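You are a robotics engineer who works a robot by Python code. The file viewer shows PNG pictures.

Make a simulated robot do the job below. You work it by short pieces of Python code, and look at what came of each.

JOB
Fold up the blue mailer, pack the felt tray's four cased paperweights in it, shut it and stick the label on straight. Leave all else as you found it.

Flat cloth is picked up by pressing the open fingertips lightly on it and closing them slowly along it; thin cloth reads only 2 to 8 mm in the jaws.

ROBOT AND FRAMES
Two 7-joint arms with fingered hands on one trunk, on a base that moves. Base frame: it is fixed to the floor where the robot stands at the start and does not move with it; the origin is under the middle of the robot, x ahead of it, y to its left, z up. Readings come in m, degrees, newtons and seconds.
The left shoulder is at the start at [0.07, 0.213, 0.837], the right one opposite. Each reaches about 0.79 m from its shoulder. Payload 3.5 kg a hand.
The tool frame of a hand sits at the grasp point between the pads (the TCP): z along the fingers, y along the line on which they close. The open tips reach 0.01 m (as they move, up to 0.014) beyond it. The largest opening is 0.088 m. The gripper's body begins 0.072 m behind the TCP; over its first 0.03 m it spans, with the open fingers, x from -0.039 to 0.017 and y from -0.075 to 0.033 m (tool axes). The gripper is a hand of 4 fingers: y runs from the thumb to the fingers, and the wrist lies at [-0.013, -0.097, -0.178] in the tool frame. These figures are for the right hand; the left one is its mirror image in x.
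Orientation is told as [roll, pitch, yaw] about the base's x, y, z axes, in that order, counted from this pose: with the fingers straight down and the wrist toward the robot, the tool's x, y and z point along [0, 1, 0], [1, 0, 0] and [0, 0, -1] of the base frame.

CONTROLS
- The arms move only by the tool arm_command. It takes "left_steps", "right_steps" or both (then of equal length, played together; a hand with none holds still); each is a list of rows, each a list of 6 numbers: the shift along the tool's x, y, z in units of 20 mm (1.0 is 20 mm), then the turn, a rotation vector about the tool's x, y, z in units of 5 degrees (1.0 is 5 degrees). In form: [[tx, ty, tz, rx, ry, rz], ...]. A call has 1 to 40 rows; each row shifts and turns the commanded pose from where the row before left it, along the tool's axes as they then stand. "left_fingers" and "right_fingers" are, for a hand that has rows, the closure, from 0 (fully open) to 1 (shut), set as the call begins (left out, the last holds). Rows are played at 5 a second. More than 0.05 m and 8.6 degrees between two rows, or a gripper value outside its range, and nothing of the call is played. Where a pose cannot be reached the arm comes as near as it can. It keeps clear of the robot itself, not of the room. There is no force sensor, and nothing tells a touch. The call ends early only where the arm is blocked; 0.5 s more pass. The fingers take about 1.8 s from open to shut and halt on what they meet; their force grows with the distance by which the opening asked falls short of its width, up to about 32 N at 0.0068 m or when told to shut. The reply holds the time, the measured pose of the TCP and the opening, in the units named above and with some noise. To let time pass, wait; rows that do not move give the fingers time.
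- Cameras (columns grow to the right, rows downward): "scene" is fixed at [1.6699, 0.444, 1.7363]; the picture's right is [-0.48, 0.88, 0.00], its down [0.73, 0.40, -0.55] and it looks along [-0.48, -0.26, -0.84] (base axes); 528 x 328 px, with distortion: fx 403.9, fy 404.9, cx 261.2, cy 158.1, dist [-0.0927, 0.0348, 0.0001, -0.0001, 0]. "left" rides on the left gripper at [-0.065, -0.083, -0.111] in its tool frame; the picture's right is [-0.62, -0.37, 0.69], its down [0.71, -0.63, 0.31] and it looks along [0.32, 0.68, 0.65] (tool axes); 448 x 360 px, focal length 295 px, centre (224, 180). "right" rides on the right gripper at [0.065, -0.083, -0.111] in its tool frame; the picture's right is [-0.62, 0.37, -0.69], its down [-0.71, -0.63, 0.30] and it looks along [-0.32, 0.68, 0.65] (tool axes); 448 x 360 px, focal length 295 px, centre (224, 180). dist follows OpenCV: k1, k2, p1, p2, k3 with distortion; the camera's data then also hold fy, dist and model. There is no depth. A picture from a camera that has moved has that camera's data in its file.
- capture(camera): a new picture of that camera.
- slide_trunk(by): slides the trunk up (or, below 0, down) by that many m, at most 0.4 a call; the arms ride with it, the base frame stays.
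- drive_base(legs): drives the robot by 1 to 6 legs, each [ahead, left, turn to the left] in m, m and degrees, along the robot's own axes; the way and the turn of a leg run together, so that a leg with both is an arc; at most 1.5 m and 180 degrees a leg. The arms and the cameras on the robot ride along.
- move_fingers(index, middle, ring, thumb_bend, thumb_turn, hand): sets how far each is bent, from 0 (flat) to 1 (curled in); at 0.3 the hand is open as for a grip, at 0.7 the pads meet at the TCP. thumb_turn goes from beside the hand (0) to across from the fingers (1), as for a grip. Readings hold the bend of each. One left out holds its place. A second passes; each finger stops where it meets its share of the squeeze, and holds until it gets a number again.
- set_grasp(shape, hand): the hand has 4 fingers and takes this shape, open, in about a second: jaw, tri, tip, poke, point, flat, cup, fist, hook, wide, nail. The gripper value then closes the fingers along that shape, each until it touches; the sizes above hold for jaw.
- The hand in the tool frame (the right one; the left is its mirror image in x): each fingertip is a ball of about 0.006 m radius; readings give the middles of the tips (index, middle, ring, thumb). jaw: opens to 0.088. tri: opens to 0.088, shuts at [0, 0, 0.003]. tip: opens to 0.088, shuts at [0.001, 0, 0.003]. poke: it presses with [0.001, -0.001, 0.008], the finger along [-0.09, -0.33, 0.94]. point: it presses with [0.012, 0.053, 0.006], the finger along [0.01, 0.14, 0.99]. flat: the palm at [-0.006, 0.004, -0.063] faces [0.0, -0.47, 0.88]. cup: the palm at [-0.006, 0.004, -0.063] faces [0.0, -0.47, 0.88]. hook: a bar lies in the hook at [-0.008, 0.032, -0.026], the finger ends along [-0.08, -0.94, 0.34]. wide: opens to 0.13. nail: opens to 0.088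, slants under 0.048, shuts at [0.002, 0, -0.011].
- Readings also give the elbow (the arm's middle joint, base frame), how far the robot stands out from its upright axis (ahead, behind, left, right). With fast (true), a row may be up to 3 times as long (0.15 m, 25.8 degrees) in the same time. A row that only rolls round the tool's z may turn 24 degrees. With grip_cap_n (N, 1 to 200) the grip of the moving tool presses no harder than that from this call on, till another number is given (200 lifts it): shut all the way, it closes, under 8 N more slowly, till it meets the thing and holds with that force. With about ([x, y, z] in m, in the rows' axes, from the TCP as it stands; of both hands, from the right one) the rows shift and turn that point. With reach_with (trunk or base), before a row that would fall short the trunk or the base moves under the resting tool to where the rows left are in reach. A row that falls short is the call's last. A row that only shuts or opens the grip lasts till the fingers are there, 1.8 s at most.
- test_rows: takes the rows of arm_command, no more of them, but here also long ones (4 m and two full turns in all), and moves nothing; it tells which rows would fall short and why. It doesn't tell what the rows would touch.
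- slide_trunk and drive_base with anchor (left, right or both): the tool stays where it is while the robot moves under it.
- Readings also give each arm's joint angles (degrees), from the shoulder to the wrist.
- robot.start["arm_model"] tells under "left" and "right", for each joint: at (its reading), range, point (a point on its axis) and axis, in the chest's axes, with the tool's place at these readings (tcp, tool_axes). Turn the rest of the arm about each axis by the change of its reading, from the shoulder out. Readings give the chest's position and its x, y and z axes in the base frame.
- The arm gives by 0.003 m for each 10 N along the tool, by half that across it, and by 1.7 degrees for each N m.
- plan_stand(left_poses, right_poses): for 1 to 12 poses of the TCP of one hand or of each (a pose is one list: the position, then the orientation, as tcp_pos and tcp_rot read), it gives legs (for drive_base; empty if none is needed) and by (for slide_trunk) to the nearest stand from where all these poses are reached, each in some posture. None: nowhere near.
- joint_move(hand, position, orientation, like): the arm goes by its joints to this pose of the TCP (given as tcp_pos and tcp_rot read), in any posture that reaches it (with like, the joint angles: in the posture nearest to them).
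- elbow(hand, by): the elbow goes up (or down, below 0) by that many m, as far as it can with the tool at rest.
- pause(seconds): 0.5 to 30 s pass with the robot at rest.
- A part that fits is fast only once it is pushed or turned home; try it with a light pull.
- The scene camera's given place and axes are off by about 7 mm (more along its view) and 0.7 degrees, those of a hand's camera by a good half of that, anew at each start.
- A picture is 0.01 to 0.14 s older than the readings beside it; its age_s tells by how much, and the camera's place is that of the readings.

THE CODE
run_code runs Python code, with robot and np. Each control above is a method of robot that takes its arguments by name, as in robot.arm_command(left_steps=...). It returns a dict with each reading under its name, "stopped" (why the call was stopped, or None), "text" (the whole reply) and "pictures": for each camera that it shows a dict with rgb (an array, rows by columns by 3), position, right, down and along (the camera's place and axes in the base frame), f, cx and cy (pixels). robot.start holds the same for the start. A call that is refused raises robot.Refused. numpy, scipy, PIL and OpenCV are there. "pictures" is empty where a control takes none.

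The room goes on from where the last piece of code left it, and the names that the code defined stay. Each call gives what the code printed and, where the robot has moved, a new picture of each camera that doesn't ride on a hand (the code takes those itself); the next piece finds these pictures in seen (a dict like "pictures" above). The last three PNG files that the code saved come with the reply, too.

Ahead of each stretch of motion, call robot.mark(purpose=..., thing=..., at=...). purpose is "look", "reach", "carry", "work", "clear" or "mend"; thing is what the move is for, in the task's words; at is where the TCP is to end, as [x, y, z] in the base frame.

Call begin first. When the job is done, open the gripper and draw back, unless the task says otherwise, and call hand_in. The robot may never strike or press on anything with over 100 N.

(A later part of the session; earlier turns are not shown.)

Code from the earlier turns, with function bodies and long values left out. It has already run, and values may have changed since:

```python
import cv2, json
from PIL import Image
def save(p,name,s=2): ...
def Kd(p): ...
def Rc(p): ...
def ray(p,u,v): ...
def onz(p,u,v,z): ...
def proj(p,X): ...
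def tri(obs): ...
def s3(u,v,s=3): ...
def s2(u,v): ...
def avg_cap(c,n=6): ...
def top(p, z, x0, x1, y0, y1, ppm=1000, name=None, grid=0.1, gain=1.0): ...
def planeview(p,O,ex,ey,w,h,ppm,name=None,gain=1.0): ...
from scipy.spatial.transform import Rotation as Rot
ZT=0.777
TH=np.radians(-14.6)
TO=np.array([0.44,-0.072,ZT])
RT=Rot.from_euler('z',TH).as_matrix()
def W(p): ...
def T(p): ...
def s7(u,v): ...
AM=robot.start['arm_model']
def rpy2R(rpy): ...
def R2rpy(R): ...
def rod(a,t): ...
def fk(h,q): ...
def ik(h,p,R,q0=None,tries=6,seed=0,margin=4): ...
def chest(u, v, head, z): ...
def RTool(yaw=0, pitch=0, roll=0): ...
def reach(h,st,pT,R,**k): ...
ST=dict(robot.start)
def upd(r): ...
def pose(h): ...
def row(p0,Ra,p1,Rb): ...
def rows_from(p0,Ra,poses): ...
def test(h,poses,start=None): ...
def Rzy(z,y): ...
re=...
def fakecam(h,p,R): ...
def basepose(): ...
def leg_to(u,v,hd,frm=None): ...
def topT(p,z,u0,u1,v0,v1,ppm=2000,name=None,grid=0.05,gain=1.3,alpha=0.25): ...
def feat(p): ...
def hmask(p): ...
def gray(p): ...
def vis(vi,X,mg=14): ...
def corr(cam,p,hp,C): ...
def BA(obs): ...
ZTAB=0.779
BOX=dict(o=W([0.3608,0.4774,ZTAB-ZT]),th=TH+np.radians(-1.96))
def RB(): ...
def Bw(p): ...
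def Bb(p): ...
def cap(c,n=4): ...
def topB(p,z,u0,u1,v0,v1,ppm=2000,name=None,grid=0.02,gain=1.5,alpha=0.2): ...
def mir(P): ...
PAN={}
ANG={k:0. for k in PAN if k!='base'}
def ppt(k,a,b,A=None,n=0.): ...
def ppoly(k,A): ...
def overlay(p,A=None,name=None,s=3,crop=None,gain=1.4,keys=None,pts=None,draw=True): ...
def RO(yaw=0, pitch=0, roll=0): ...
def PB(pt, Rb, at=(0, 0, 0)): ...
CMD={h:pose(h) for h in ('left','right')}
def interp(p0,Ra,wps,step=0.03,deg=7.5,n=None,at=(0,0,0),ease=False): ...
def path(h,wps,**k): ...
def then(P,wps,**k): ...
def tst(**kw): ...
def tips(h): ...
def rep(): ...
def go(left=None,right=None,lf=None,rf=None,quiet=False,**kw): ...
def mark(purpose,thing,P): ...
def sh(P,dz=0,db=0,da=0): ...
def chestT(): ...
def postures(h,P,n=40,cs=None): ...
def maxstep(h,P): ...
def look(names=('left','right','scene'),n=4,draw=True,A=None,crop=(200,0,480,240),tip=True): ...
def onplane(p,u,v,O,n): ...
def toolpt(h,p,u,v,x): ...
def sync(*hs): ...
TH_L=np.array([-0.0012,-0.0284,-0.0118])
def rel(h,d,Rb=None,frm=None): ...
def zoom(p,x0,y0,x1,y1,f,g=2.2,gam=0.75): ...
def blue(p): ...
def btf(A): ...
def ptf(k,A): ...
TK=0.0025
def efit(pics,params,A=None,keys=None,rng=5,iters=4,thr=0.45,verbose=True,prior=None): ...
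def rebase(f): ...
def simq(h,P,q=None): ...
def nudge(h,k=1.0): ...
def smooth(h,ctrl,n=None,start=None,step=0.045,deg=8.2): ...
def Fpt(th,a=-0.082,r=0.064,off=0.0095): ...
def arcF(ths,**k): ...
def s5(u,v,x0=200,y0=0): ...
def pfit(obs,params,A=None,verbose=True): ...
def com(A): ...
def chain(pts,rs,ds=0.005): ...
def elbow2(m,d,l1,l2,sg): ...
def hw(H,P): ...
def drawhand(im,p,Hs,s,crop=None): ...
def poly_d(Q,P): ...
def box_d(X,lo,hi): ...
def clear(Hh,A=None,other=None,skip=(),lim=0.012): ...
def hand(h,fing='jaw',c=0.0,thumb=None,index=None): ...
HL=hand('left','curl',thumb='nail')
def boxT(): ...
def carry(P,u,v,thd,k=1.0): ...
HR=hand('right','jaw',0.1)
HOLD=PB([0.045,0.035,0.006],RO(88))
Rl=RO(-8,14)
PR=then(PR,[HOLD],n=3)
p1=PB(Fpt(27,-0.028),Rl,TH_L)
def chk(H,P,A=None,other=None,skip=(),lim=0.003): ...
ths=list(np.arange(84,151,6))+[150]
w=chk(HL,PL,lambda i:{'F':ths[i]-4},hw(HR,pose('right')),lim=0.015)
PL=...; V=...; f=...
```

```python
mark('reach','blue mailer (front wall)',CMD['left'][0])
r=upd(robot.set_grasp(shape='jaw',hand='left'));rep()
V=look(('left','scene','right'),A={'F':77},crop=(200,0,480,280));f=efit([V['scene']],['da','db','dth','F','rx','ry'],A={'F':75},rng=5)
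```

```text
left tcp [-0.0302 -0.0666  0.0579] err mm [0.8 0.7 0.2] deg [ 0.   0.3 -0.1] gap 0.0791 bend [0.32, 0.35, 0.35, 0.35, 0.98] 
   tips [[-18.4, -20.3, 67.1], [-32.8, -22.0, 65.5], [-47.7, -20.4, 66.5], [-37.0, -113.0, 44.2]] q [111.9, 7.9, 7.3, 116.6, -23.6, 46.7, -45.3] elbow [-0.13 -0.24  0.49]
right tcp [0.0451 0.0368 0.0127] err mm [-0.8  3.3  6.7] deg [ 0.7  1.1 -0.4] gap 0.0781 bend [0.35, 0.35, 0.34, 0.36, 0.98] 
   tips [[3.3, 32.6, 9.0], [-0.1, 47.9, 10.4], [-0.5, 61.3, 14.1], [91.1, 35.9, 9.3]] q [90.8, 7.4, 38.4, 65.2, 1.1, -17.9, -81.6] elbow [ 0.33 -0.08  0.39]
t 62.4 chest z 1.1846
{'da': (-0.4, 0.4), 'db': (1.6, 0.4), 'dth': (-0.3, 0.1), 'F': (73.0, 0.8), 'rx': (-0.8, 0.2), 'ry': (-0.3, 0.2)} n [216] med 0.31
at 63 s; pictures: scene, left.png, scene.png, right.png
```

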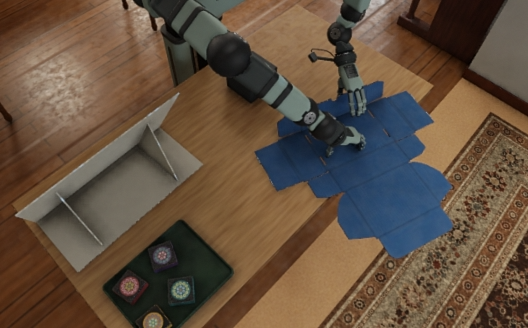

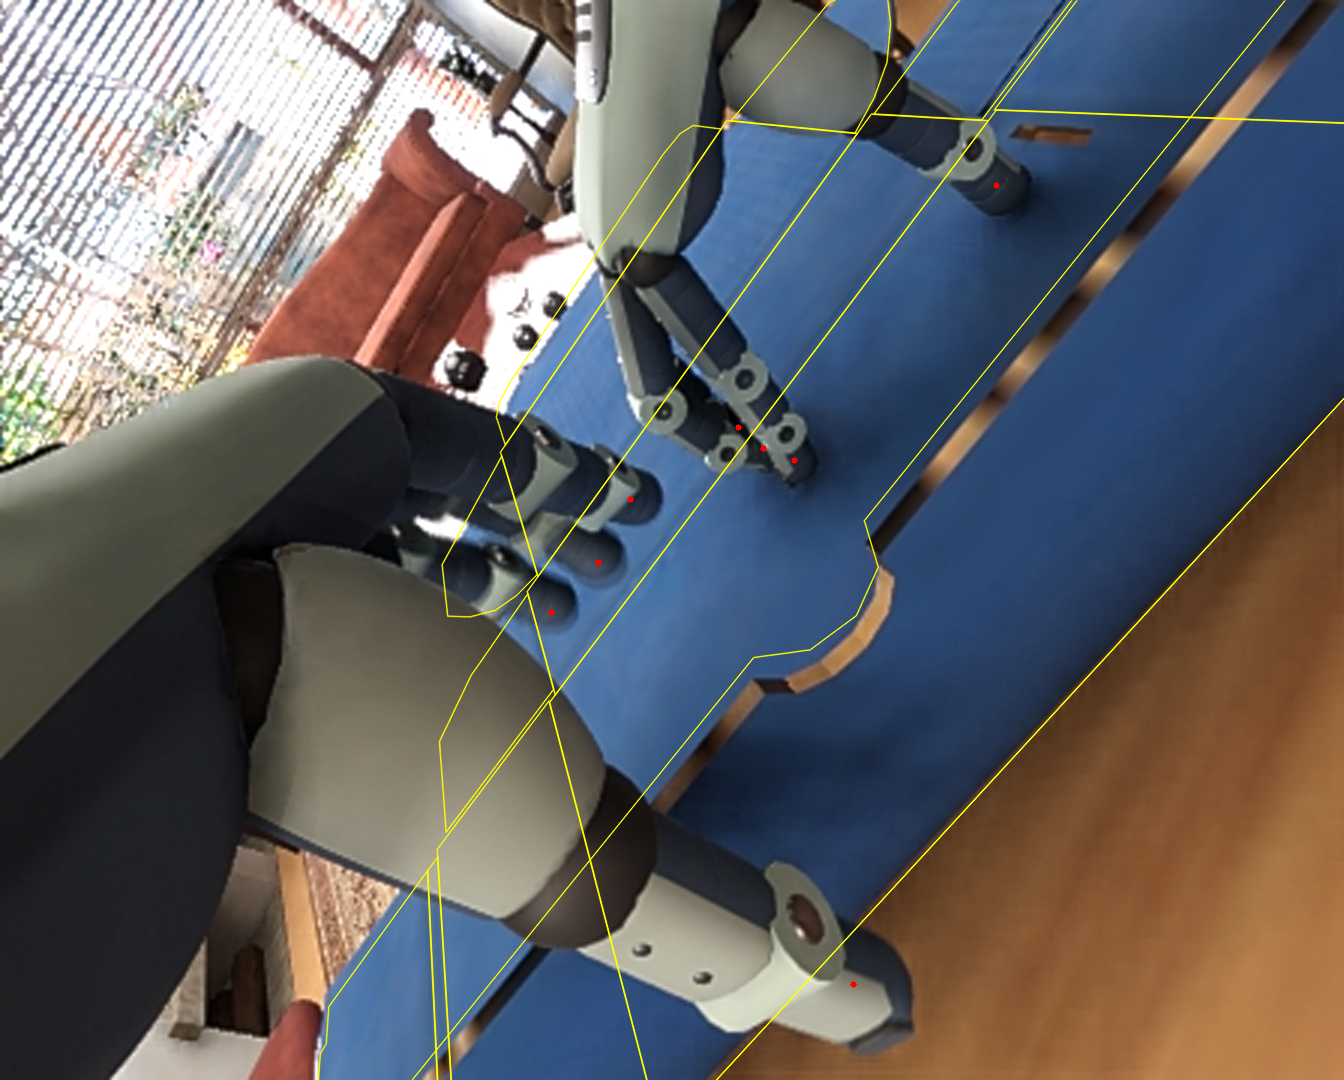

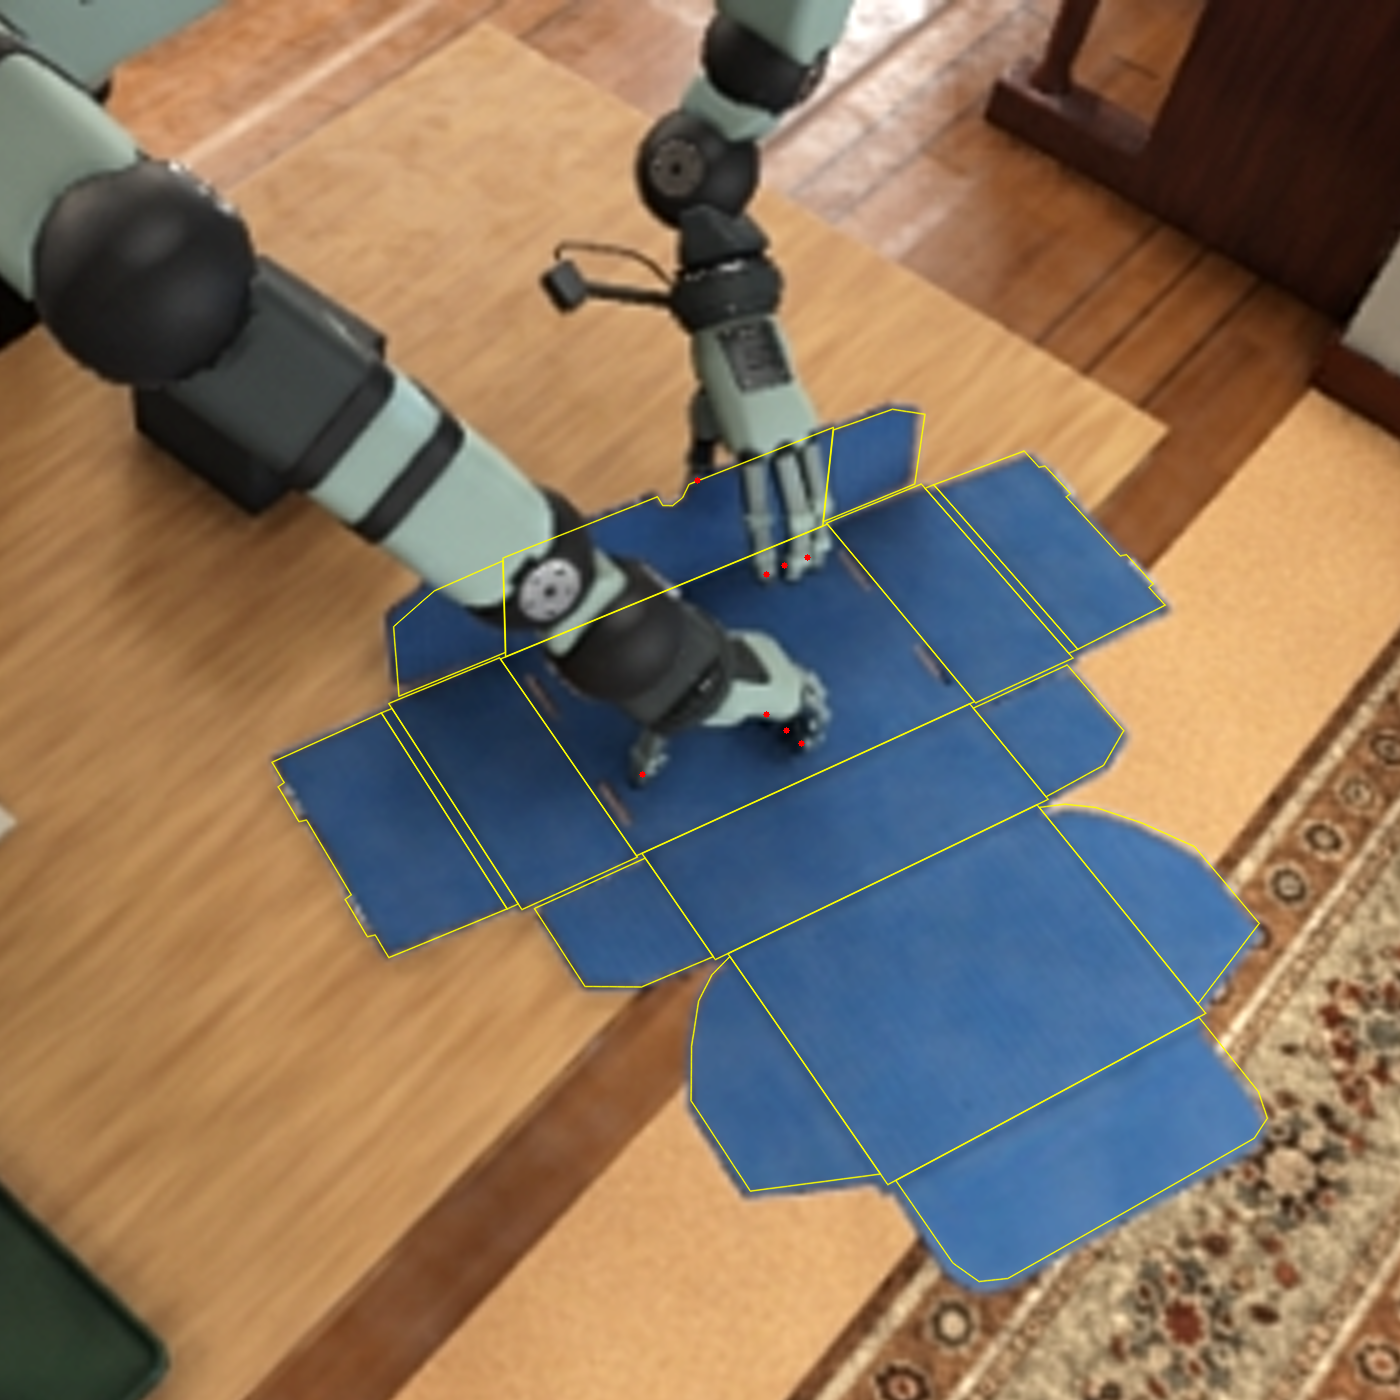

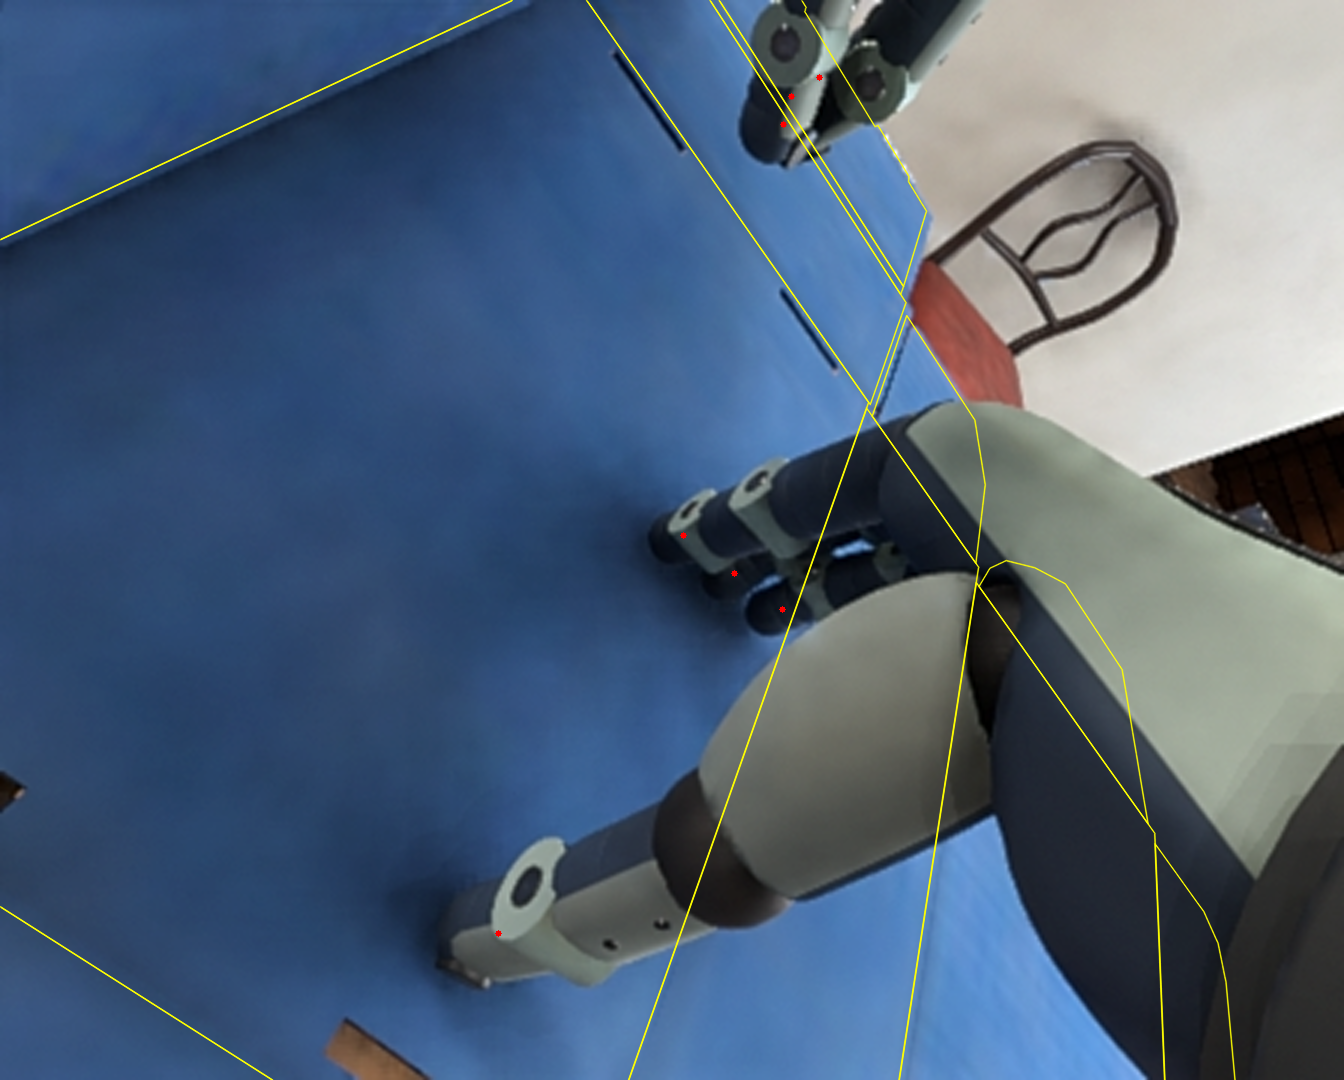

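```python
rebase({'db':1.8,'dth':-0.5});ANG['F']=72.
HLo=hand('left','jaw',0.0)
pin=ppt('F',-0.035,-0.076-0.045)
G=PB(pin,RO(0,16),(0,0,0.003))
PL=path('left',[G],n=4,ease=True)
print(chk(HLo,PL,other=hw(HR,pose('right')),lim=0.01),clear(hw(hand('left','jaw',0.97),G),lim=0.004))
tg=(0.365,0.474,-2)
G2=carry(G,*tg)
print(clear(hw(HLo,G2),skip=list(PAN),lim=0.04))
tst(left=PL+interp(*G,[G2],n=10))
```

```text
{} {'index-F': -1.2, 'middle-F': -1.2, 'ring-F': -1.1, 'thumb-F': -0.7}
{'thumb-table': 22.7}
every row is in reach
at 63 s; pictures: scene
```

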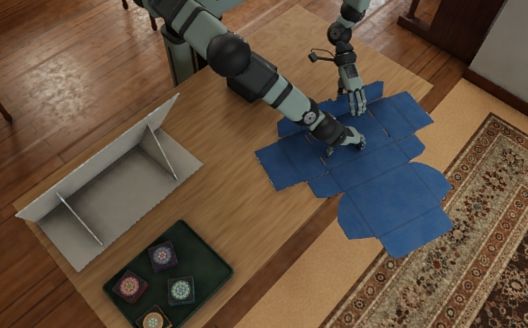

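```python
from scipy.optimize import minimize
BOXNOW=dict(BOX)
def setbox(u,v,thd): BOX['o']=W([u,v,ZTAB-ZT]);BOX['th']=TH+np.radians(thd)
setbox(*tg)
def mind(Hh,A,other=None,skip=()):
    c=clear(Hh,A,other,skip,lim=0.03);return c
HRo=hand('right','jaw',0.15)
tipR=HRo['index'][-1,:3];print(tipR)
HOLDL=PB([0.0,-0.005,0.007],RO(-80));HLh=hw(hand('left','jaw',0.1),HOLDL)
print('hold',clear(HLh,{'K':115},lim=0.02), postures('left',HOLDL,10)[::3])
def wingpose(th,ypr,ab=(0.128,0.182)):
    A={**ANG,'K':th};return PB(ppt('wR',*ab,A,n=-0.0078),RO(*ypr),tipR)
def shd(h,P):
    c,A=chestT();w=P[0]+P[1]@np.array([-0.013 if h=='right' else 0.013,-0.097,-0.178]);return np.linalg.norm(w-(c+A@np.array(AM[h]['point'][1])))
def cost(ypr,th,ref=None):
    P=wingpose(th,ypr);c=mind(hw(HRo,P),{'K':th},HLh)
    s=0
    for k,v in c.items():
        need=-1.5 if k in('index-wR','middle-wR','index-lid') else (3 if k in('ring-wR',) else 9)
        s+=max(0,need-v)**2
    s+=(max(0,shd('right',P)-0.535)*1000)**2
    if ref is not None: s+=0.002*np.degrees(Rot.from_matrix(RO(*ypr).T@RO(*ref)).magnitude())**2
    return s
rs=np.random.RandomState(0)
for th in (0,):
    res=[]
    for i in range(25):
        x0=[rs.uniform(-60,120),rs.uniform(-80,60),rs.uniform(-70,70)]
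        s=minimize(cost,x0,args=(th,),method='Nelder-Mead',options=dict(maxfev=120,initial_simplex=np.array(x0)+np.vstack([np.zeros(3),20*np.eye(3)])))
        res.append((s.fun,s.x))
    res.sort(key=lambda x:x[0])
    for fv,x in res[:8]:
        P=wingpose(th,x);print(th,round(fv,1),x.round(0),'z',RO(*x)[:,2].round(2),'y',RO(*x)[:,1].round(2),round(shd('right',P),3),clear(hw(HRo,P),{'K':th},HLh,lim=0.009))
BOX.update(BOXNOW)
```

```text
[0.0045     0.04307272 0.00536079]
hold {'index-base': -6.2, 'middle-base': -6.2, 'ring-base': -3.9, 'thumb-base': -6.4, 'ring-K': 11.7, 'palm-K': 9.3, 'ring-lid': 8.5, 'thenar-lid': 18.4, 'palm-lid': -8.5, 'wrist-lid': -36.0, 'cam-lid': 8.0, 'wrist-tuck': -14.0, 'wrist-wL': -26.8, 'index-table': -4.4, 'middle-table': -5.4, 'ring-table': -1.4, 'thumb-table': -3.9} [(array([-0.28895651, -0.17148316,  0.30965095]), array([  69.1929065 ,   30.73376003,   88.11712719,   80.86994384,
         43.34670081,   -5.01494492, -124.25485889])), (array([-0.20648015, -0.13033327,  0.42928079]), array([ 99.87721126,  10.5576123 ,  21.10007805,  84.48352428,
       -14.7881805 , -13.24062626, -82.92539501]))]
0 37.2 [-21. -19.  49.] z [-0.78  0.07 -0.62] y [ 0.34  0.88 -0.33] 0.535 {'index-wR': -7.6, 'middle-wR': -1.5}
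0 37.2 [-23. -19.  48.] z [-0.77  0.08 -0.63] y [ 0.37  0.87 -0.33] 0.533 {'index-wR': -7.6, 'middle-wR': -1.5}
0 37.2 [-26. -24.  47.] z [-0.77  0.07 -0.63] y [ 0.4   0.82 -0.4 ] 0.535 {'index-wR': -7.6, 'middle-wR': -1.4}
0 37.2 [-22. -19.  48.] z [-0.77  0.08 -0.63] y [ 0.36  0.87 -0.33] 0.533 {'index-wR': -7.6, 'middle-wR': -1.5}
0 37.2 [-25. -23.  48.] z [-0.78  0.07 -0.62] y [ 0.38  0.84 -0.39] 0.535 {'index-wR': -7.6, 'middle-wR': -1.4}
0 37.2 [-25. -23.  48.] z [-0.78  0.08 -0.62] y [ 0.38  0.84 -0.38] 0.534 {'index-wR': -7.6, 'middle-wR': -1.3}
0 37.2 [-22. -19.  50.] z [-0.78  0.09 -0.62] y [ 0.35  0.88 -0.32] 0.533 {'index-wR': -7.6, 'middle-wR': -1.2}
0 37.2 [-21. -19.  49.] z [-0.78  0.07 -0.62] y [ 0.34  0.88 -0.33] 0.534 {'index-wR': -7.6, 'middle-wR': -1.5}
at 63 s; pictures: none, as the robot has not moved
```

```python
setbox(*tg)
best=[]
for yaw in (-70,-50,-30,-10):
  for pit in (0,15):
    for b0 in (-0.03,-0.015,0):
        c_=PB([0.0,b0,0.007],RO(yaw,0));cl=clear(hw(hand('left','jaw',0.1),c_),{'K':112},skip=['base','table'],lim=0.012)
        if pit==0: print(yaw,b0,cl)
BOX.update(BOXNOW)
```

```text
-70 -0.03 {'wrist-lid': 11.6}
-70 -0.015 {'wrist-lid': -2.3, 'wrist-tuck': -0.1, 'wrist-wL': -0.4}
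-70 0 {'ring-K': 7.0, 'palm-K': 5.6, 'ring-lid': 5.7, 'palm-lid': -0.9, 'wrist-lid': -16.2, 'wrist-tuck': -9.4, 'wrist-wL': -13.1}
-50 -0.03 {'thumb-F': 8.4}
-50 -0.015 {}
-50 0 {'ring-K': 1.2, 'palm-K': 4.4, 'ring-lid': 2.6, 'palm-lid': 0.8}
-30 -0.03 {'thumb-F': -1.8}
-30 -0.015 {'ring-K': 11.4}
-30 0 {'index-K': 11.4, 'middle-K': 5.5, 'ring-K': -2.5, 'palm-K': 6.7, 'middle-lid': 10.3, 'ring-lid': 2.2, 'palm-lid': 3.0}
-10 -0.03 {'thumb-F': -6.8, 'thenar-F': 11.4}
-10 -0.015 {'thumb-F': 7.6}
-10 0 {'index-K': 5.1, 'middle-K': 3.3, 'ring-K': -0.5, 'index-lid': 11.1, 'middle-lid': 9.8, 'ring-lid': 5.5, 'palm-lid': 8.3}
at 63 s; pictures: none, as the robot has not moved
```

```python
setbox(*tg)
HOLDL=PB([0.02,-0.015,0.0065],RO(-52));HLh=hw(hand('left','jaw',0.1),HOLDL)
def Kst(th): return {**ANG,'K':th,'wR':min(25,0.45*th),'lid':0.1*th}
def wingpose(th,x):
    A=Kst(th);return PB(ppt('lid',x[3]*1e-3,x[4]*1e-3,A,n=-x[5]*1e-3),RO(*x[:3]),tipR)
def cost(x,th,ref=None):
    P=wingpose(th,x);c=mind(hw(HRo,P),Kst(th),HLh);s=0
    for k,v in c.items():
        pt,ob=k.split('-')
        need=0 if (pt in('index','middle','ring') and ob in('wR','lid')) else (4 if pt in('index','middle','ring') and ob in ('K','eBR') else 10)
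        s+=max(0,need-v)**2
    m=min([v for k,v in c.items() if k.split('-')[0] in('index','middle','ring') and k.split('-')[1] in('wR','lid')]+[30])
    s+=0.5*max(0,m)**2+(max(0,shd('right',P)-0.535)*1000)**2+0.3*max(0,x[3]-108)**2+0.01*(x[4]-178)**2
    if ref is not None: s+=0.004*np.degrees(Rot.from_matrix(RO(*x[:3]).T@RO(*ref[:3])).magnitude())**2
    return s
x=np.array([-22,-19,48,108,172,36.]);KP_={}
for th in (0,15,30,50,70,90,112):
    for rep_ in range(2):
        s=minimize(cost,x,args=(th,KP_[max(KP_)] if KP_ else None),method='Nelder-Mead',options=dict(maxfev=350,initial_simplex=x+np.vstack([np.zeros(6),np.diag([15,15,15,6,6,-8])])));x=s.x
    KP_[th]=x;P=wingpose(th,x);print(th,round(s.fun,1),x.round(0),'z',RO(*x[:3])[:,2].round(2),'y',RO(*x[:3])[:,1].round(2),round(shd('right',P),3),clear(hw(HRo,P),Kst(th),HLh,lim=0.009))
BOX.update(BOXNOW)
```

```text
0 0.0 [-36. -18.  29.  98. 178. -18.] z [-0.56  0.06 -0.83] y [ 0.56  0.77 -0.31] 0.529 {'ring-K': 5.1, 'middle-lid': 3.1, 'ring-lid': 5.2, 'ring-eBR': 6.8, 'middle-wR': 3.2, 'ring-wR': -0.0}
15 0.0 [-36. -18.  29. 103. 178. -14.] z [-0.56  0.06 -0.83] y [ 0.56  0.77 -0.31] 0.513 {'ring-K': 6.4, 'index-lid': 6.6, 'middle-lid': 3.1, 'ring-eBR': 6.1, 'index-wR': 7.1, 'middle-wR': 1.7, 'ring-wR': -0.0}
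30 0.0 [-36. -18.  29. 106. 178. -11.] z [-0.56  0.06 -0.83] y [ 0.56  0.77 -0.31] 0.494 {'index-lid': 3.1, 'middle-lid': 4.3, 'ring-eBR': 7.4, 'index-wR': 3.1, 'middle-wR': -0.0, 'ring-wR': 0.4}
50 0.0 [-36. -18.  29. 108. 178.  -9.] z [-0.56  0.06 -0.83] y [ 0.56  0.77 -0.31] 0.463 {'index-lid': 1.4, 'middle-lid': 7.4, 'index-wR': 0.3, 'middle-wR': 0.0, 'ring-wR': 1.9}
70 0.0 [-36. -18.  29. 106. 178. -13.] z [-0.56  0.06 -0.83] y [ 0.56  0.77 -0.31] 0.425 {'index-lid': 6.0, 'index-wR': 0.0, 'middle-wR': 2.8, 'ring-wR': 5.6}
90 0.0 [-36. -18.  29. 104. 178. -23.] z [-0.55  0.07 -0.83] y [ 0.56  0.77 -0.31] 0.384 {'index-wR': 0.0, 'middle-wR': 5.4}
112 1.8 [-42.   0.  37. 104. 178. -23.] z [-0.44  0.4  -0.8 ] y [0.67 0.74 0.  ] 0.353 {'index-wR': 0.2, 'middle-wR': 6.6}
at 63 s; pictures: none, as the robot has not moved
```

```python
setbox(*tg)
_cost=cost
def cost2(x,th,ref=None): return _cost(x,th,ref)+10*max(0,7-x[5])**2
x=np.array([-22,-19,50,108,170,36.]);KP_={}
for th in (0,15,30,50,70,90,112):
    for rep_ in range(3):
        s=minimize(cost2,x,args=(th,KP_[max(KP_)] if KP_ else None),method='Nelder-Mead',options=dict(maxfev=300,initial_simplex=x+np.vstack([np.zeros(6),np.diag([12,12,12,5,5,5])])));x=s.x
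    KP_[th]=x;P=wingpose(th,x);print(th,round(s.fun,1),x.round(0),'z',RO(*x[:3])[:,2].round(2),'y',RO(*x[:3])[:,1].round(2),round(shd('right',P),3),clear(hw(HRo,P),Kst(th),HLh,lim=0.009))
BOX.update(BOXNOW)
def render(A,Hs,name=None,eye=(0.6,-0.2,0.45),at=(0.05,0.08,0.06),f=900,size=(520,420),ret=False):
    eye=np.array(eye,float);al=np.array(at)-eye;al/=np.linalg.norm(al);rt=np.cross(al,[0,0,1.]);rt/=np.linalg.norm(rt);dn=np.cross(al,rt)
    w,h=size;uu,vv=np.meshgrid(np.arange(w)-w/2,np.arange(h)-h/2);D=al+uu[...,None]/f*rt+vv[...,None]/f*dn;D/=np.linalg.norm(D,axis=2,keepdims=True)
    Z=np.full((h,w),9.);im=np.full((h,w,3),235.);A={**ANG,**A};Lg=np.array([0.4,-0.5,0.77])
    t=-eye[2]/D[...,2];X=eye+t[...,None]*D;Xt=(Bw(X.reshape(-1,3))-TO)@RT;m=((Xt[:,1]<0.604)&(Xt[:,0]>-0.01)).reshape(h,w)&(t>0);Z[m]=t[m];im[m]=(205,170,120)
    for k in PAN:
        Rk,tk=ptf(k,A);o=Rk.T@(eye-tk);d=D@Rk;t=(TK/2-o[2])/d[...,2];Q=o[:2]+t[...,None]*d[...,:2];P=np.array(PAN[k][2])
        m=(t>0)&(t<Z)&(Q>=P.min(0)).all(2)&(Q<=P.max(0)).all(2);ii=np.where(m)
        ins=poly_d(Q[ii],P)==0;ii=(ii[0][ins],ii[1][ins]);Z[ii]=t[ii];im[ii]=np.array((70,120,220) if o[2]>0 else (60,170,190))*(0.55+0.45*abs(Rk[:,2]@Lg))
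    for Hh,col in zip(Hs,[(220,90,80),(90,190,90)]):
        for nm,v in Hh.items():
            for s_ in v:
                c=s_[:3]-eye;zc=c@al;u0=int(f*(c@rt)/zc+w/2);v0=int(f*(c@dn)/zc+h/2);r_=int(f*s_[3]/zc*1.3)+2
                sl=(slice(max(0,v0-r_),max(0,v0+r_)),slice(max(0,u0-r_),max(0,u0+r_)));d=D[sl];b=d@c;q=b*b-c@c+s_[3]**2;t=b-np.sqrt(np.maximum(q,0));m=(q>0)&(t<Z[sl])
                n=(t[...,None]*d-c)/s_[3];Z[sl][m]=t[m];im[sl][m]=(np.array(col)*(0.55+0.45*(n@Lg))[...,None]*(0.75 if nm in('thumb','thenar') else 1))[m]
    return np.clip(im,0,255).astype(np.uint8)
def sheet(ims,name,cols=3):
    while len(ims)%cols: ims.append(np.zeros_like(ims[0]))
    Image.fromarray(np.vstack([np.hstack(ims[i:i+cols]) for i in range(0,len(ims),cols)])).save(name)
setbox(*tg)
sheet([render(Kst(th),[hw(HRo,wingpose(th,KP_[th])),HLh],eye=(0.55,0.55,0.3),at=(0.12,0.1,0.07)) for th in (0,30,50,70,90,112)],'a.png')
BOX.update(BOXNOW)
```

```text
0 93.2 [-13. -19.  48. 117. 169.   8.] z [-0.77 -0.04 -0.63] y [ 0.22  0.92 -0.33] 0.536 {'index-lid': 5.5, 'middle-eBR': 7.1, 'ring-eBR': 2.1, 'index-wR': -7.6, 'middle-wR': -2.8}
15 78.7 [ -0.  -7.  53. 112. 160.   7.] z [-0.8  -0.07 -0.6 ] y [ 0.01  0.99 -0.13] 0.534 {'index-K': 4.6, 'index-lid': 1.2, 'index-eBR': 6.7, 'middle-eBR': 5.9, 'ring-eBR': 3.1, 'index-wR': -8.2, 'middle-wR': -1.5}
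30 3.4 [ -8. -15.  60. 110. 176.  27.] z [-0.88 -0.01 -0.48] y [ 0.14  0.96 -0.26] 0.535 {'index-wR': -0.5}
50 0.3 [ -7. -13.  68. 108. 176.  12.] z [-0.93  0.03 -0.36] y [ 0.12  0.97 -0.22] 0.497 {'index-lid': 4.9, 'ring-eBR': 7.0, 'index-wR': -0.0, 'middle-wR': 8.6}
70 0.5 [ -2.  -4.  74. 108. 176.   7.] z [-0.96  0.02 -0.28] y [ 0.04  1.   -0.07] 0.478 {'middle-K': 8.5, 'ring-K': 4.0, 'index-lid': 0.0, 'middle-lid': 2.7, 'ring-lid': 8.7, 'ring-eBR': 4.0, 'index-wR': 0.1, 'middle-wR': 2.6, 'ring-wR': 7.8}
90 0.7 [  6.  -2.  67. 108. 182.   8.] z [-0.92 -0.11 -0.38] y [-0.1   0.99 -0.03] 0.455 {'ring-K': 4.0, 'index-lid': 0.2, 'middle-lid': 0.8, 'ring-lid': 8.7, 'ring-eBR': 4.0, 'index-wR': 0.3, 'middle-wR': -0.0, 'ring-wR': 2.7}
112 1.4 [ 11.  13.  69. 108. 184.  10.] z [-0.93 -0.09 -0.35] y [-0.18  0.96  0.23] 0.456 {'ring-K': 3.9, 'index-lid': 2.4, 'middle-lid': 0.4, 'ring-lid': 6.8, 'ring-eBR': 4.9, 'index-wR': 2.5, 'middle-wR': -0.1, 'ring-wR': 0.8}
at 63 s; pictures: a.png
```

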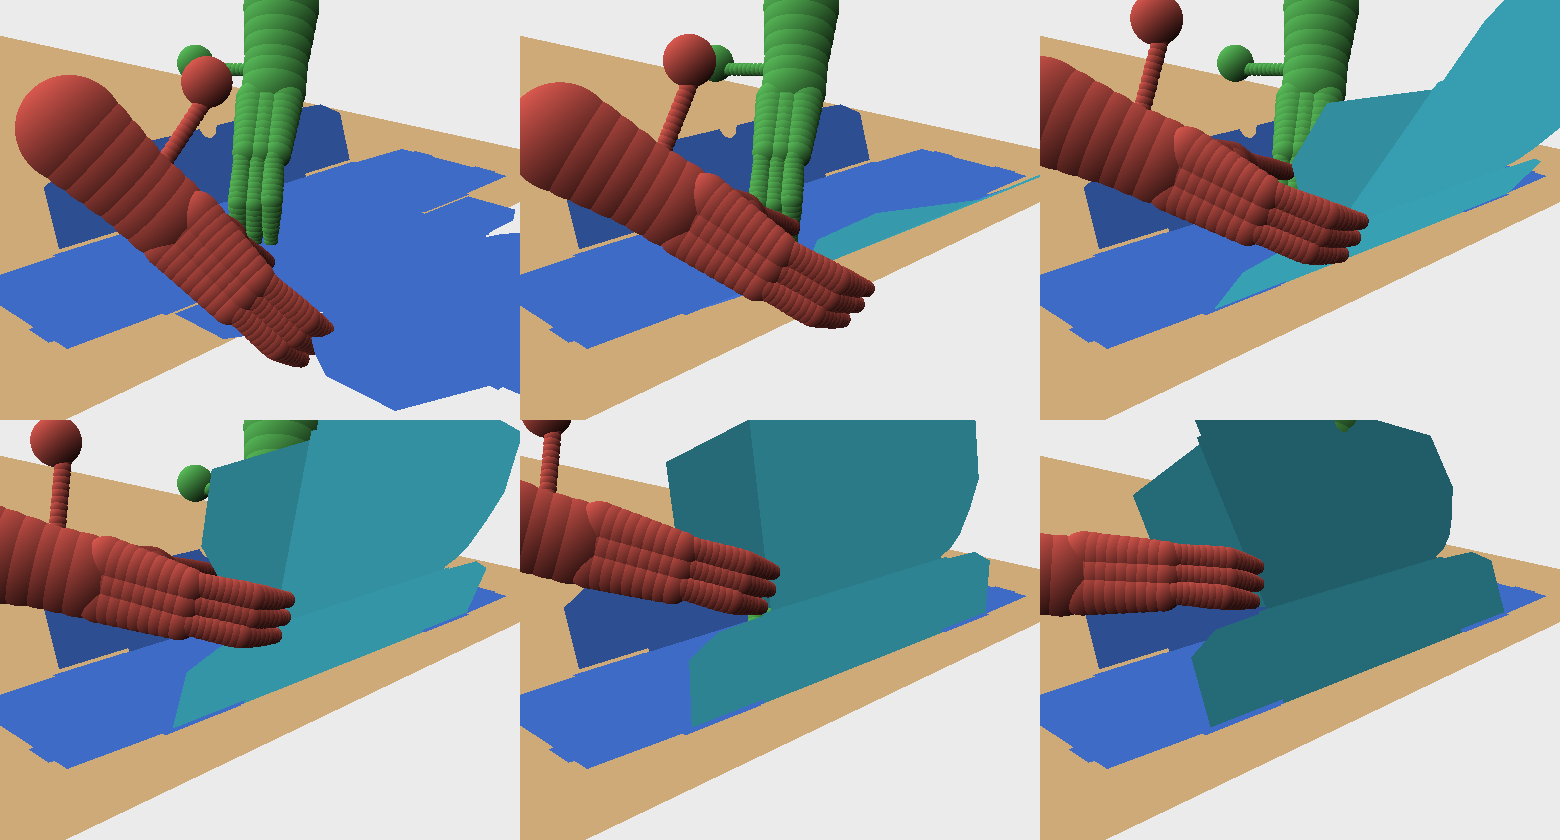

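```python
setbox(*tg)
def cost3(x,th,ref=None):
    P=wingpose(th,x);Hh=hw(HRo,P);A=Kst(th);c=mind(Hh,A,HLh);s=0
    for k,v in c.items():
        pt,ob=k.split('-')
        need=(2 if th==0 else 0) if (pt in('index','middle','ring') and ob in('wR','lid')) else (3 if pt in('index','middle','ring') and ob in ('K','eBR') else 6)
        s+=3*max(0,need-v)**2
    Rk,tk=ptf('wR',A);q=(Hh['index'][-1,:3]-tk)@Rk
    dep=cv2.pointPolygonTest(np.array([(0,.153)]+PAN['wR'][2]+[(0,.294)],np.float32)*1000,(q[0]*1000,q[1]*1000),True)
    s+=3*max(0,7+(q[2]-TK/2)*1000)**2-3*min(dep,28)+(max(0,shd('right',P)-0.548)*1000)**2
    if th>0:
        m=min([v for k,v in c.items() if k.split('-')[0] in('index','middle','ring') and k.split('-')[1] in('wR','lid')]+[30]);s+=max(0,m)**2
    if ref is not None: s+=0.004*np.degrees(Rot.from_matrix(RO(*x[:3]).T@RO(*ref[:3])).magnitude())**2
    cost3.dep=dep
    return s
x=KP_[30].copy();x[3]=120;x[4]=185
K2={}
for th in (15,0):
    for rep_ in range(4):
        s=minimize(cost3,x,args=(th,KP_[30]),method='Nelder-Mead',options=dict(maxfev=300,initial_simplex=x+np.vstack([np.zeros(6),np.diag([12,12,12,8,8,5])*rs.choice([-1,1],6)])));x=s.x
    cost3(x,th);K2[th]=x;P=wingpose(th,x);print(th,round(s.fun,1),round(cost3.dep,1),x.round(0),'z',RO(*x[:3])[:,2].round(2),'y',RO(*x[:3])[:,1].round(2),round(shd('right',P),3),clear(hw(HRo,P),Kst(th),HLh,lim=0.009))
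    x=x+np.array([0,0,-5,12,5,0])
sheet([render(Kst(th),[hw(HRo,wingpose(th,K2[th])),HLh],eye=e,at=(0.15,0.15,0.02)) for th in (0,15) for e in [(0.5,0.5,0.25),(0.15,0.6,-0.05),(0.16,0.14,0.55)]],'a.png')
BOX.update(BOXNOW)
```

```text
15 -83.8 28.0 [-16. -17.  59. 123. 190.  30.] z [-0.86  0.09 -0.5 ] y [ 0.26  0.92 -0.29] 0.548 {'thumb-K': 6.0, 'palm-eBR': 6.0, 'index-wR': -0.0}
0 -31.6 13.0 [-46. -30.  44. 146. 200.  25.] z [-0.74  0.26 -0.62] y [ 0.63  0.6  -0.5 ] 0.549 {'thumb-K': 8.5, 'palm-eBR': 6.0, 'index-wR': 1.5, 'ring-table': 8.6, 'palm-table': 5.6}
at 63 s; pictures: a.png
```

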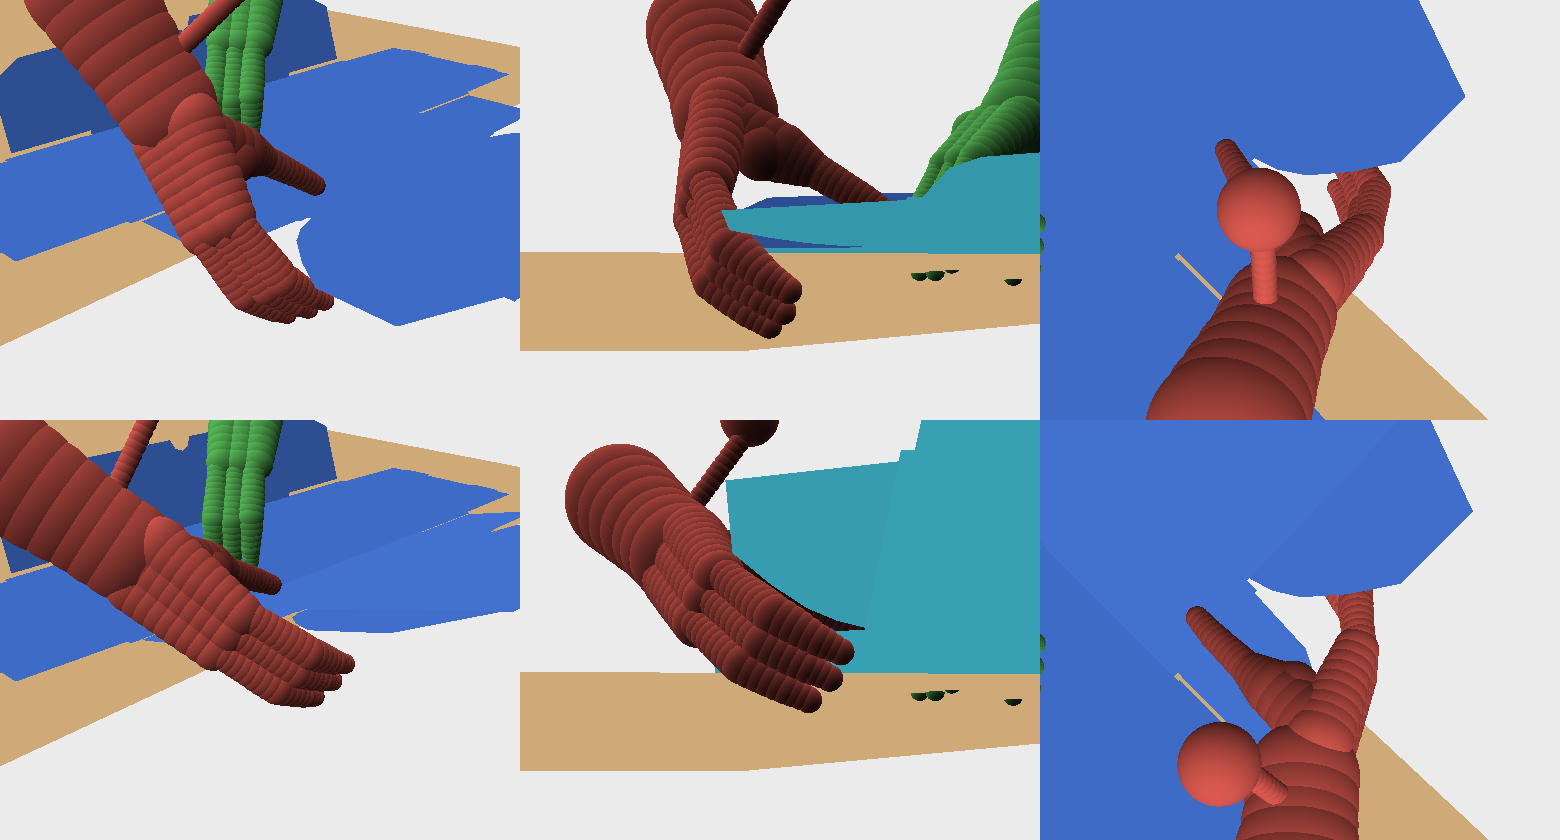

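```python
setbox(*tg)
KEY={0:K2[0],15:K2[15],30:np.array([-9,-15,62,112,181,27.]),50:KP_[50],70:np.array([-2,-5,71,108,178,8.]),90:np.array([4,0,70,108,182,8.]),112:KP_[112]}
def Kpose(th):
    ks=sorted(KEY);x=np.array([np.interp(th,ks,[KEY[k][j] for k in ks]) for j in range(6)]);return wingpose(th,x)
for th in (0,4,8,12,20,25,40,60,80,100): print(th,clear(hw(HRo,Kpose(th)),Kst(th),HLh,lim=0.005))
K0=Kpose(0);Kpre=rel('right',[0.022,-0.004,0.02],frm=K0);Kpre2=rel('right',[0.03,-0.03,0.10],frm=K0)
up=rel('right',[0.03,0,0.10])
PRa=smooth('right',[up,Kpre2],10)
PRb=smooth('right',[Kpre,K0],8,start=Kpre2)
print(chk(HRo,PRb,lim=0.004))
PRc=[Kpose(t) for t in np.arange(4,113,6)]
tst(right=PRa[1::2]+PRb+PRc)
for o in simq('right',PRa+PRb+PRc)[::4]: print(o)
BOX.update(BOXNOW)
```

```text
0 {'index-wR': 1.5}
4 {'index-wR': 0.5}
8 {'index-wR': -0.5}
12 {'index-wR': -0.8}
20 {'index-wR': -0.0}
25 {'index-wR': -0.2}
40 {'index-wR': -0.2}
60 {'index-lid': 2.8, 'index-wR': 2.8}
80 {'ring-K': 3.1, 'index-lid': 0.6, 'middle-lid': 1.9, 'ring-eBR': 3.4, 'index-wR': 0.7, 'middle-wR': 1.7}
100 {'ring-K': 3.3, 'index-lid': 1.5, 'middle-lid': 0.6, 'ring-eBR': 4.1, 'index-wR': 1.5, 'middle-wR': 0.1, 'ring-wR': 1.9}
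{'index-wR': (-2.1, 4)}
every row is in reach
(np.float64(0.0), array([ 90.,   7.,  38.,  63.,   2., -20., -81.]), array([ 0.28, -0.13,  0.38]))
(np.float64(0.0), array([ 92.,   8.,  38.,  66.,   2., -19., -81.]), array([ 0.29, -0.13,  0.39]))
(np.float64(0.0), array([ 95.,  10.,  40.,  69.,   3., -19., -78.]), array([ 0.3 , -0.13,  0.41]))
(np.float64(0.0), array([ 97.,  15.,  42.,  73.,   5., -17., -71.]), array([ 0.32, -0.14,  0.42]))
(np.float64(0.0), array([ 96.,  22.,  48.,  77.,   8., -12., -56.]), array([ 0.36, -0.15,  0.42]))
(np.float64(0.0), array([ 94.,  29.,  55.,  80.,  14.,  -2., -33.]), array([ 0.39, -0.16,  0.41]))
(np.float64(0.0), array([91., 32., 62., 83., 22.,  8., -7.]), array([ 0.4 , -0.16,  0.4 ]))
(np.float64(0.0), array([89., 33., 67., 82., 30., 13., 13.]), array([ 0.4 , -0.16,  0.39]))
(np.float64(0.0), array([88., 32., 71., 80., 36., 15., 27.]), array([ 0.39, -0.16,  0.39]))
(np.float64(0.0), array([80., 23., 68., 65., 28., 12., 22.]), array([ 0.36, -0.15,  0.34]))
(np.float64(0.0), array([75., 16., 68., 52., 24.,  9., 20.]), array([ 0.32, -0.15,  0.32]))
(np.float64(0.0), array([72., 25., 60., 58., -7., -6., -3.]), array([ 0.37, -0.17,  0.31]))
(np.float64(0.0), array([ 75.,  34.,  60.,  74., -13.,  -4.,  -7.]), array([ 0.41, -0.18,  0.33]))
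(np.float64(0.0), array([ 75.,  41.,  59.,  84., -23.,  -5., -17.]), array([ 0.44, -0.2 ,  0.33]))
(np.float64(0.0), array([ 75.,  45.,  55.,  90., -29.,  -9., -28.]), array([ 0.45, -0.21,  0.33]))
at 63 s; pictures: scene
```

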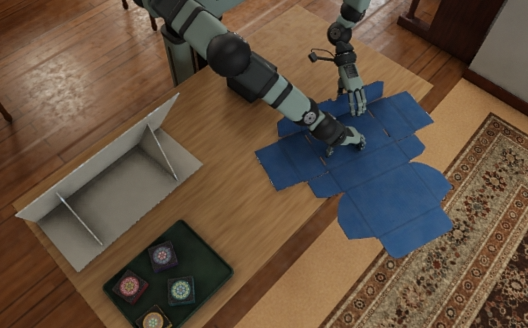

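```python
_go=go
def go(left=None,right=None,lf=None,rf=None,quiet=False,**kw):
    D={h:P for h,P in (('left',left),('right',right)) if P};n=max(len(P) for P in D.values())
    for h in D: D[h]=D[h]+[D[h][-1]]*(n-len(D[h]))
    for i in range(0,n,40):
        a={h+'_steps':rows_from(*CMD[h],P[i:i+40]) for h,P in D.items()}
        if lf is not None: a['left_fingers']=lf
        if rf is not None: a['right_fingers']=rf
        r=upd(robot.arm_command(**a,**kw))
        for h,P in D.items(): CMD[h]=P[i:i+40][-1]
        extra=[l for l in r['text'].split('\n') if not re.match(r'(time_s|left_|right_|trunk travel|robot x|stands out|chest |left joints|right joints)',l)]
        if r['stopped'] or extra: print('!!',r['stopped'],extra)
        if r['stopped']: break
    if not quiet: rep()
    return r
def still(h,n=1): return [CMD[h]]*n
mark('mend','blue mailer (pinch the front wall to slide it back)',PL)
go(left=PL,lf=0.35,quiet=True)
go(left=still('left'),lf=1.0,grip_cap_n=20)
print(ST['left_finger_gap'])
V=look(('left',))
```

```text
left tcp [-0.0351 -0.0898  0.0478] err mm [-0.1  1.   0.9] deg [ 0.1  0.3 -0.4] gap 0.0001 bend [0.71, 0.71, 0.71, 0.69, 1.0] 
   tips [[-31.0, -86.5, 45.0], [-42.5, -87.4, 46.4], [-58.6, -87.2, 47.5], [-34.7, -97.3, 42.9]] q [108.2, 8.8, 8.1, 120.4, -23.7, 58.4, -43.9] elbow [-0.13 -0.23  0.47]
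right tcp [0.0448 0.0354 0.0127] err mm [-0.8  3.3  6.7] deg [ 0.7  1.1 -0.4] gap 0.0781 bend [0.35, 0.35, 0.34, 0.36, 0.98] 
   tips [[3.0, 30.9, 9.0], [-0.5, 46.1, 10.4], [-1.0, 59.5, 14.1], [90.8, 34.9, 9.3]] q [90.8, 7.4, 38.4, 65.2, 1.1, -17.9, -81.6] elbow [ 0.33 -0.08  0.39]
t 66.8 chest z 1.1846
0.0001
at 67 s; pictures: scene, left.png
```

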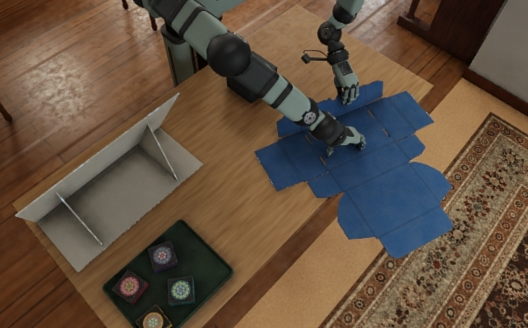

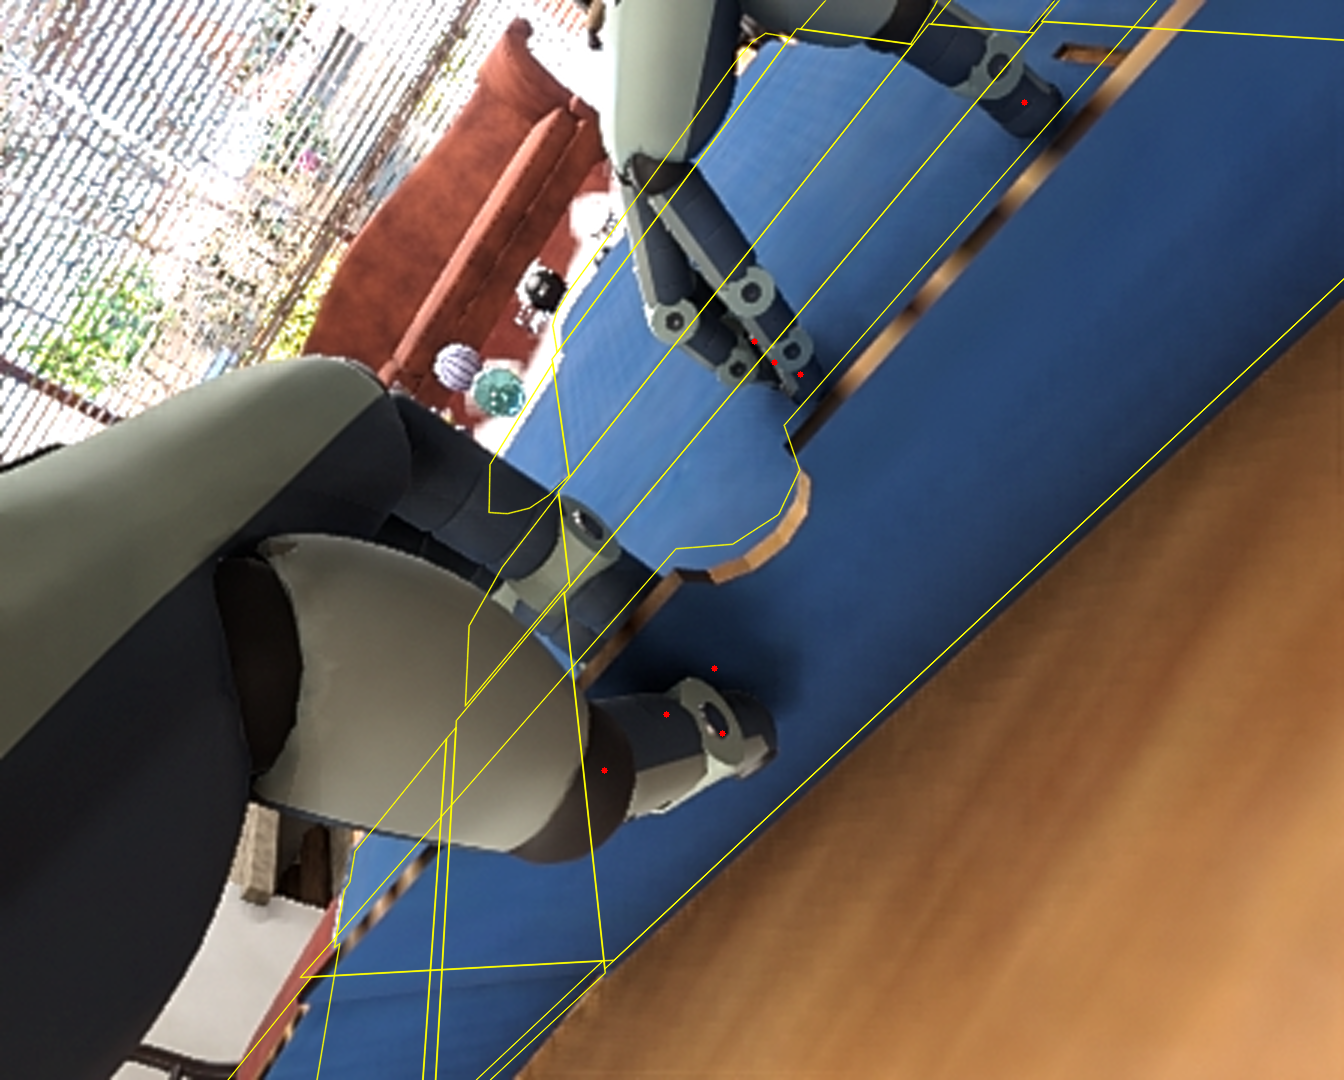

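```python
G2=carry(CMD['left'],*tg)
PL=still('left',4)+path('left',[rel('left',[0,0,0.0015],frm=G2)],n=12,ease=True)
PRa=smooth('right',[rel('right',[0.0,0,0.09]),rel('right',[0.04,0,0.12]),Kpre2],16)
print(len(PRa),chk(HRo,PRa[3:],other=hw(HLo,CMD['left']),lim=0.01))
if tst(left=PL,right=PRa):
    mark('mend','blue mailer (slide it back from the edge)',PL);go(left=PL,right=PRa,rf=0.15)
    setbox(*tg);V=look(crop=(200,0,480,280));f=efit([V['scene']],['da','db','dth','F'],rng=8,iters=6)
```

```text
37 {'index-base': (4.5, 0), 'middle-base': (3.5, 0), 'ring-base': (7.5, 0), 'thumb-base': (4.9, 0), 'index-table': (7.0, 0), 'middle-table': (6.0, 0), 'thumb-table': (7.4, 0)}
every row is in reach
left tcp [ 0.0133 -0.141   0.0493] err mm [-0.   0.3  0.9] deg [ 0.2 -0.  -0.1] gap 0.0001 bend [0.68, 0.71, 0.72, 0.69, 1.0] 
   tips [[19.3, -134.3, 46.1], [2.9, -141.9, 46.4], [-8.6, -148.4, 50.0], [16.3, -147.0, 45.9]] q [60.2, 37.6, 78.4, 128.4, 32.7, 90.4, -47.9] elbow [-0.22 -0.35  0.28]
right tcp [0.1228 0.1361 0.0964] err mm [ 1.5 -0.3 -2.2] deg [0.3 0.1 0.2] gap 0.0758 bend [0.36, 0.36, 0.36, 0.37, 0.98] 
   tips [[133.4, 170.6, 75.8], [142.1, 163.1, 66.9], [151.8, 155.6, 59.6], [103.3, 101.9, 117.8]] q [88.3, 32.2, 69.2, 81.8, 34.4, 16.1, 26.9] elbow [ 0.45 -0.07  0.39]
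t 75.4 chest z 1.1859
{'da': (-11.8, 0.6), 'db': (2.7, 0.3), 'dth': (8.1, 0.1), 'F': (70.2, 0.8)} n [191] med 0.5
at 75 s; pictures: scene, left.png, right.png, scene.png
```

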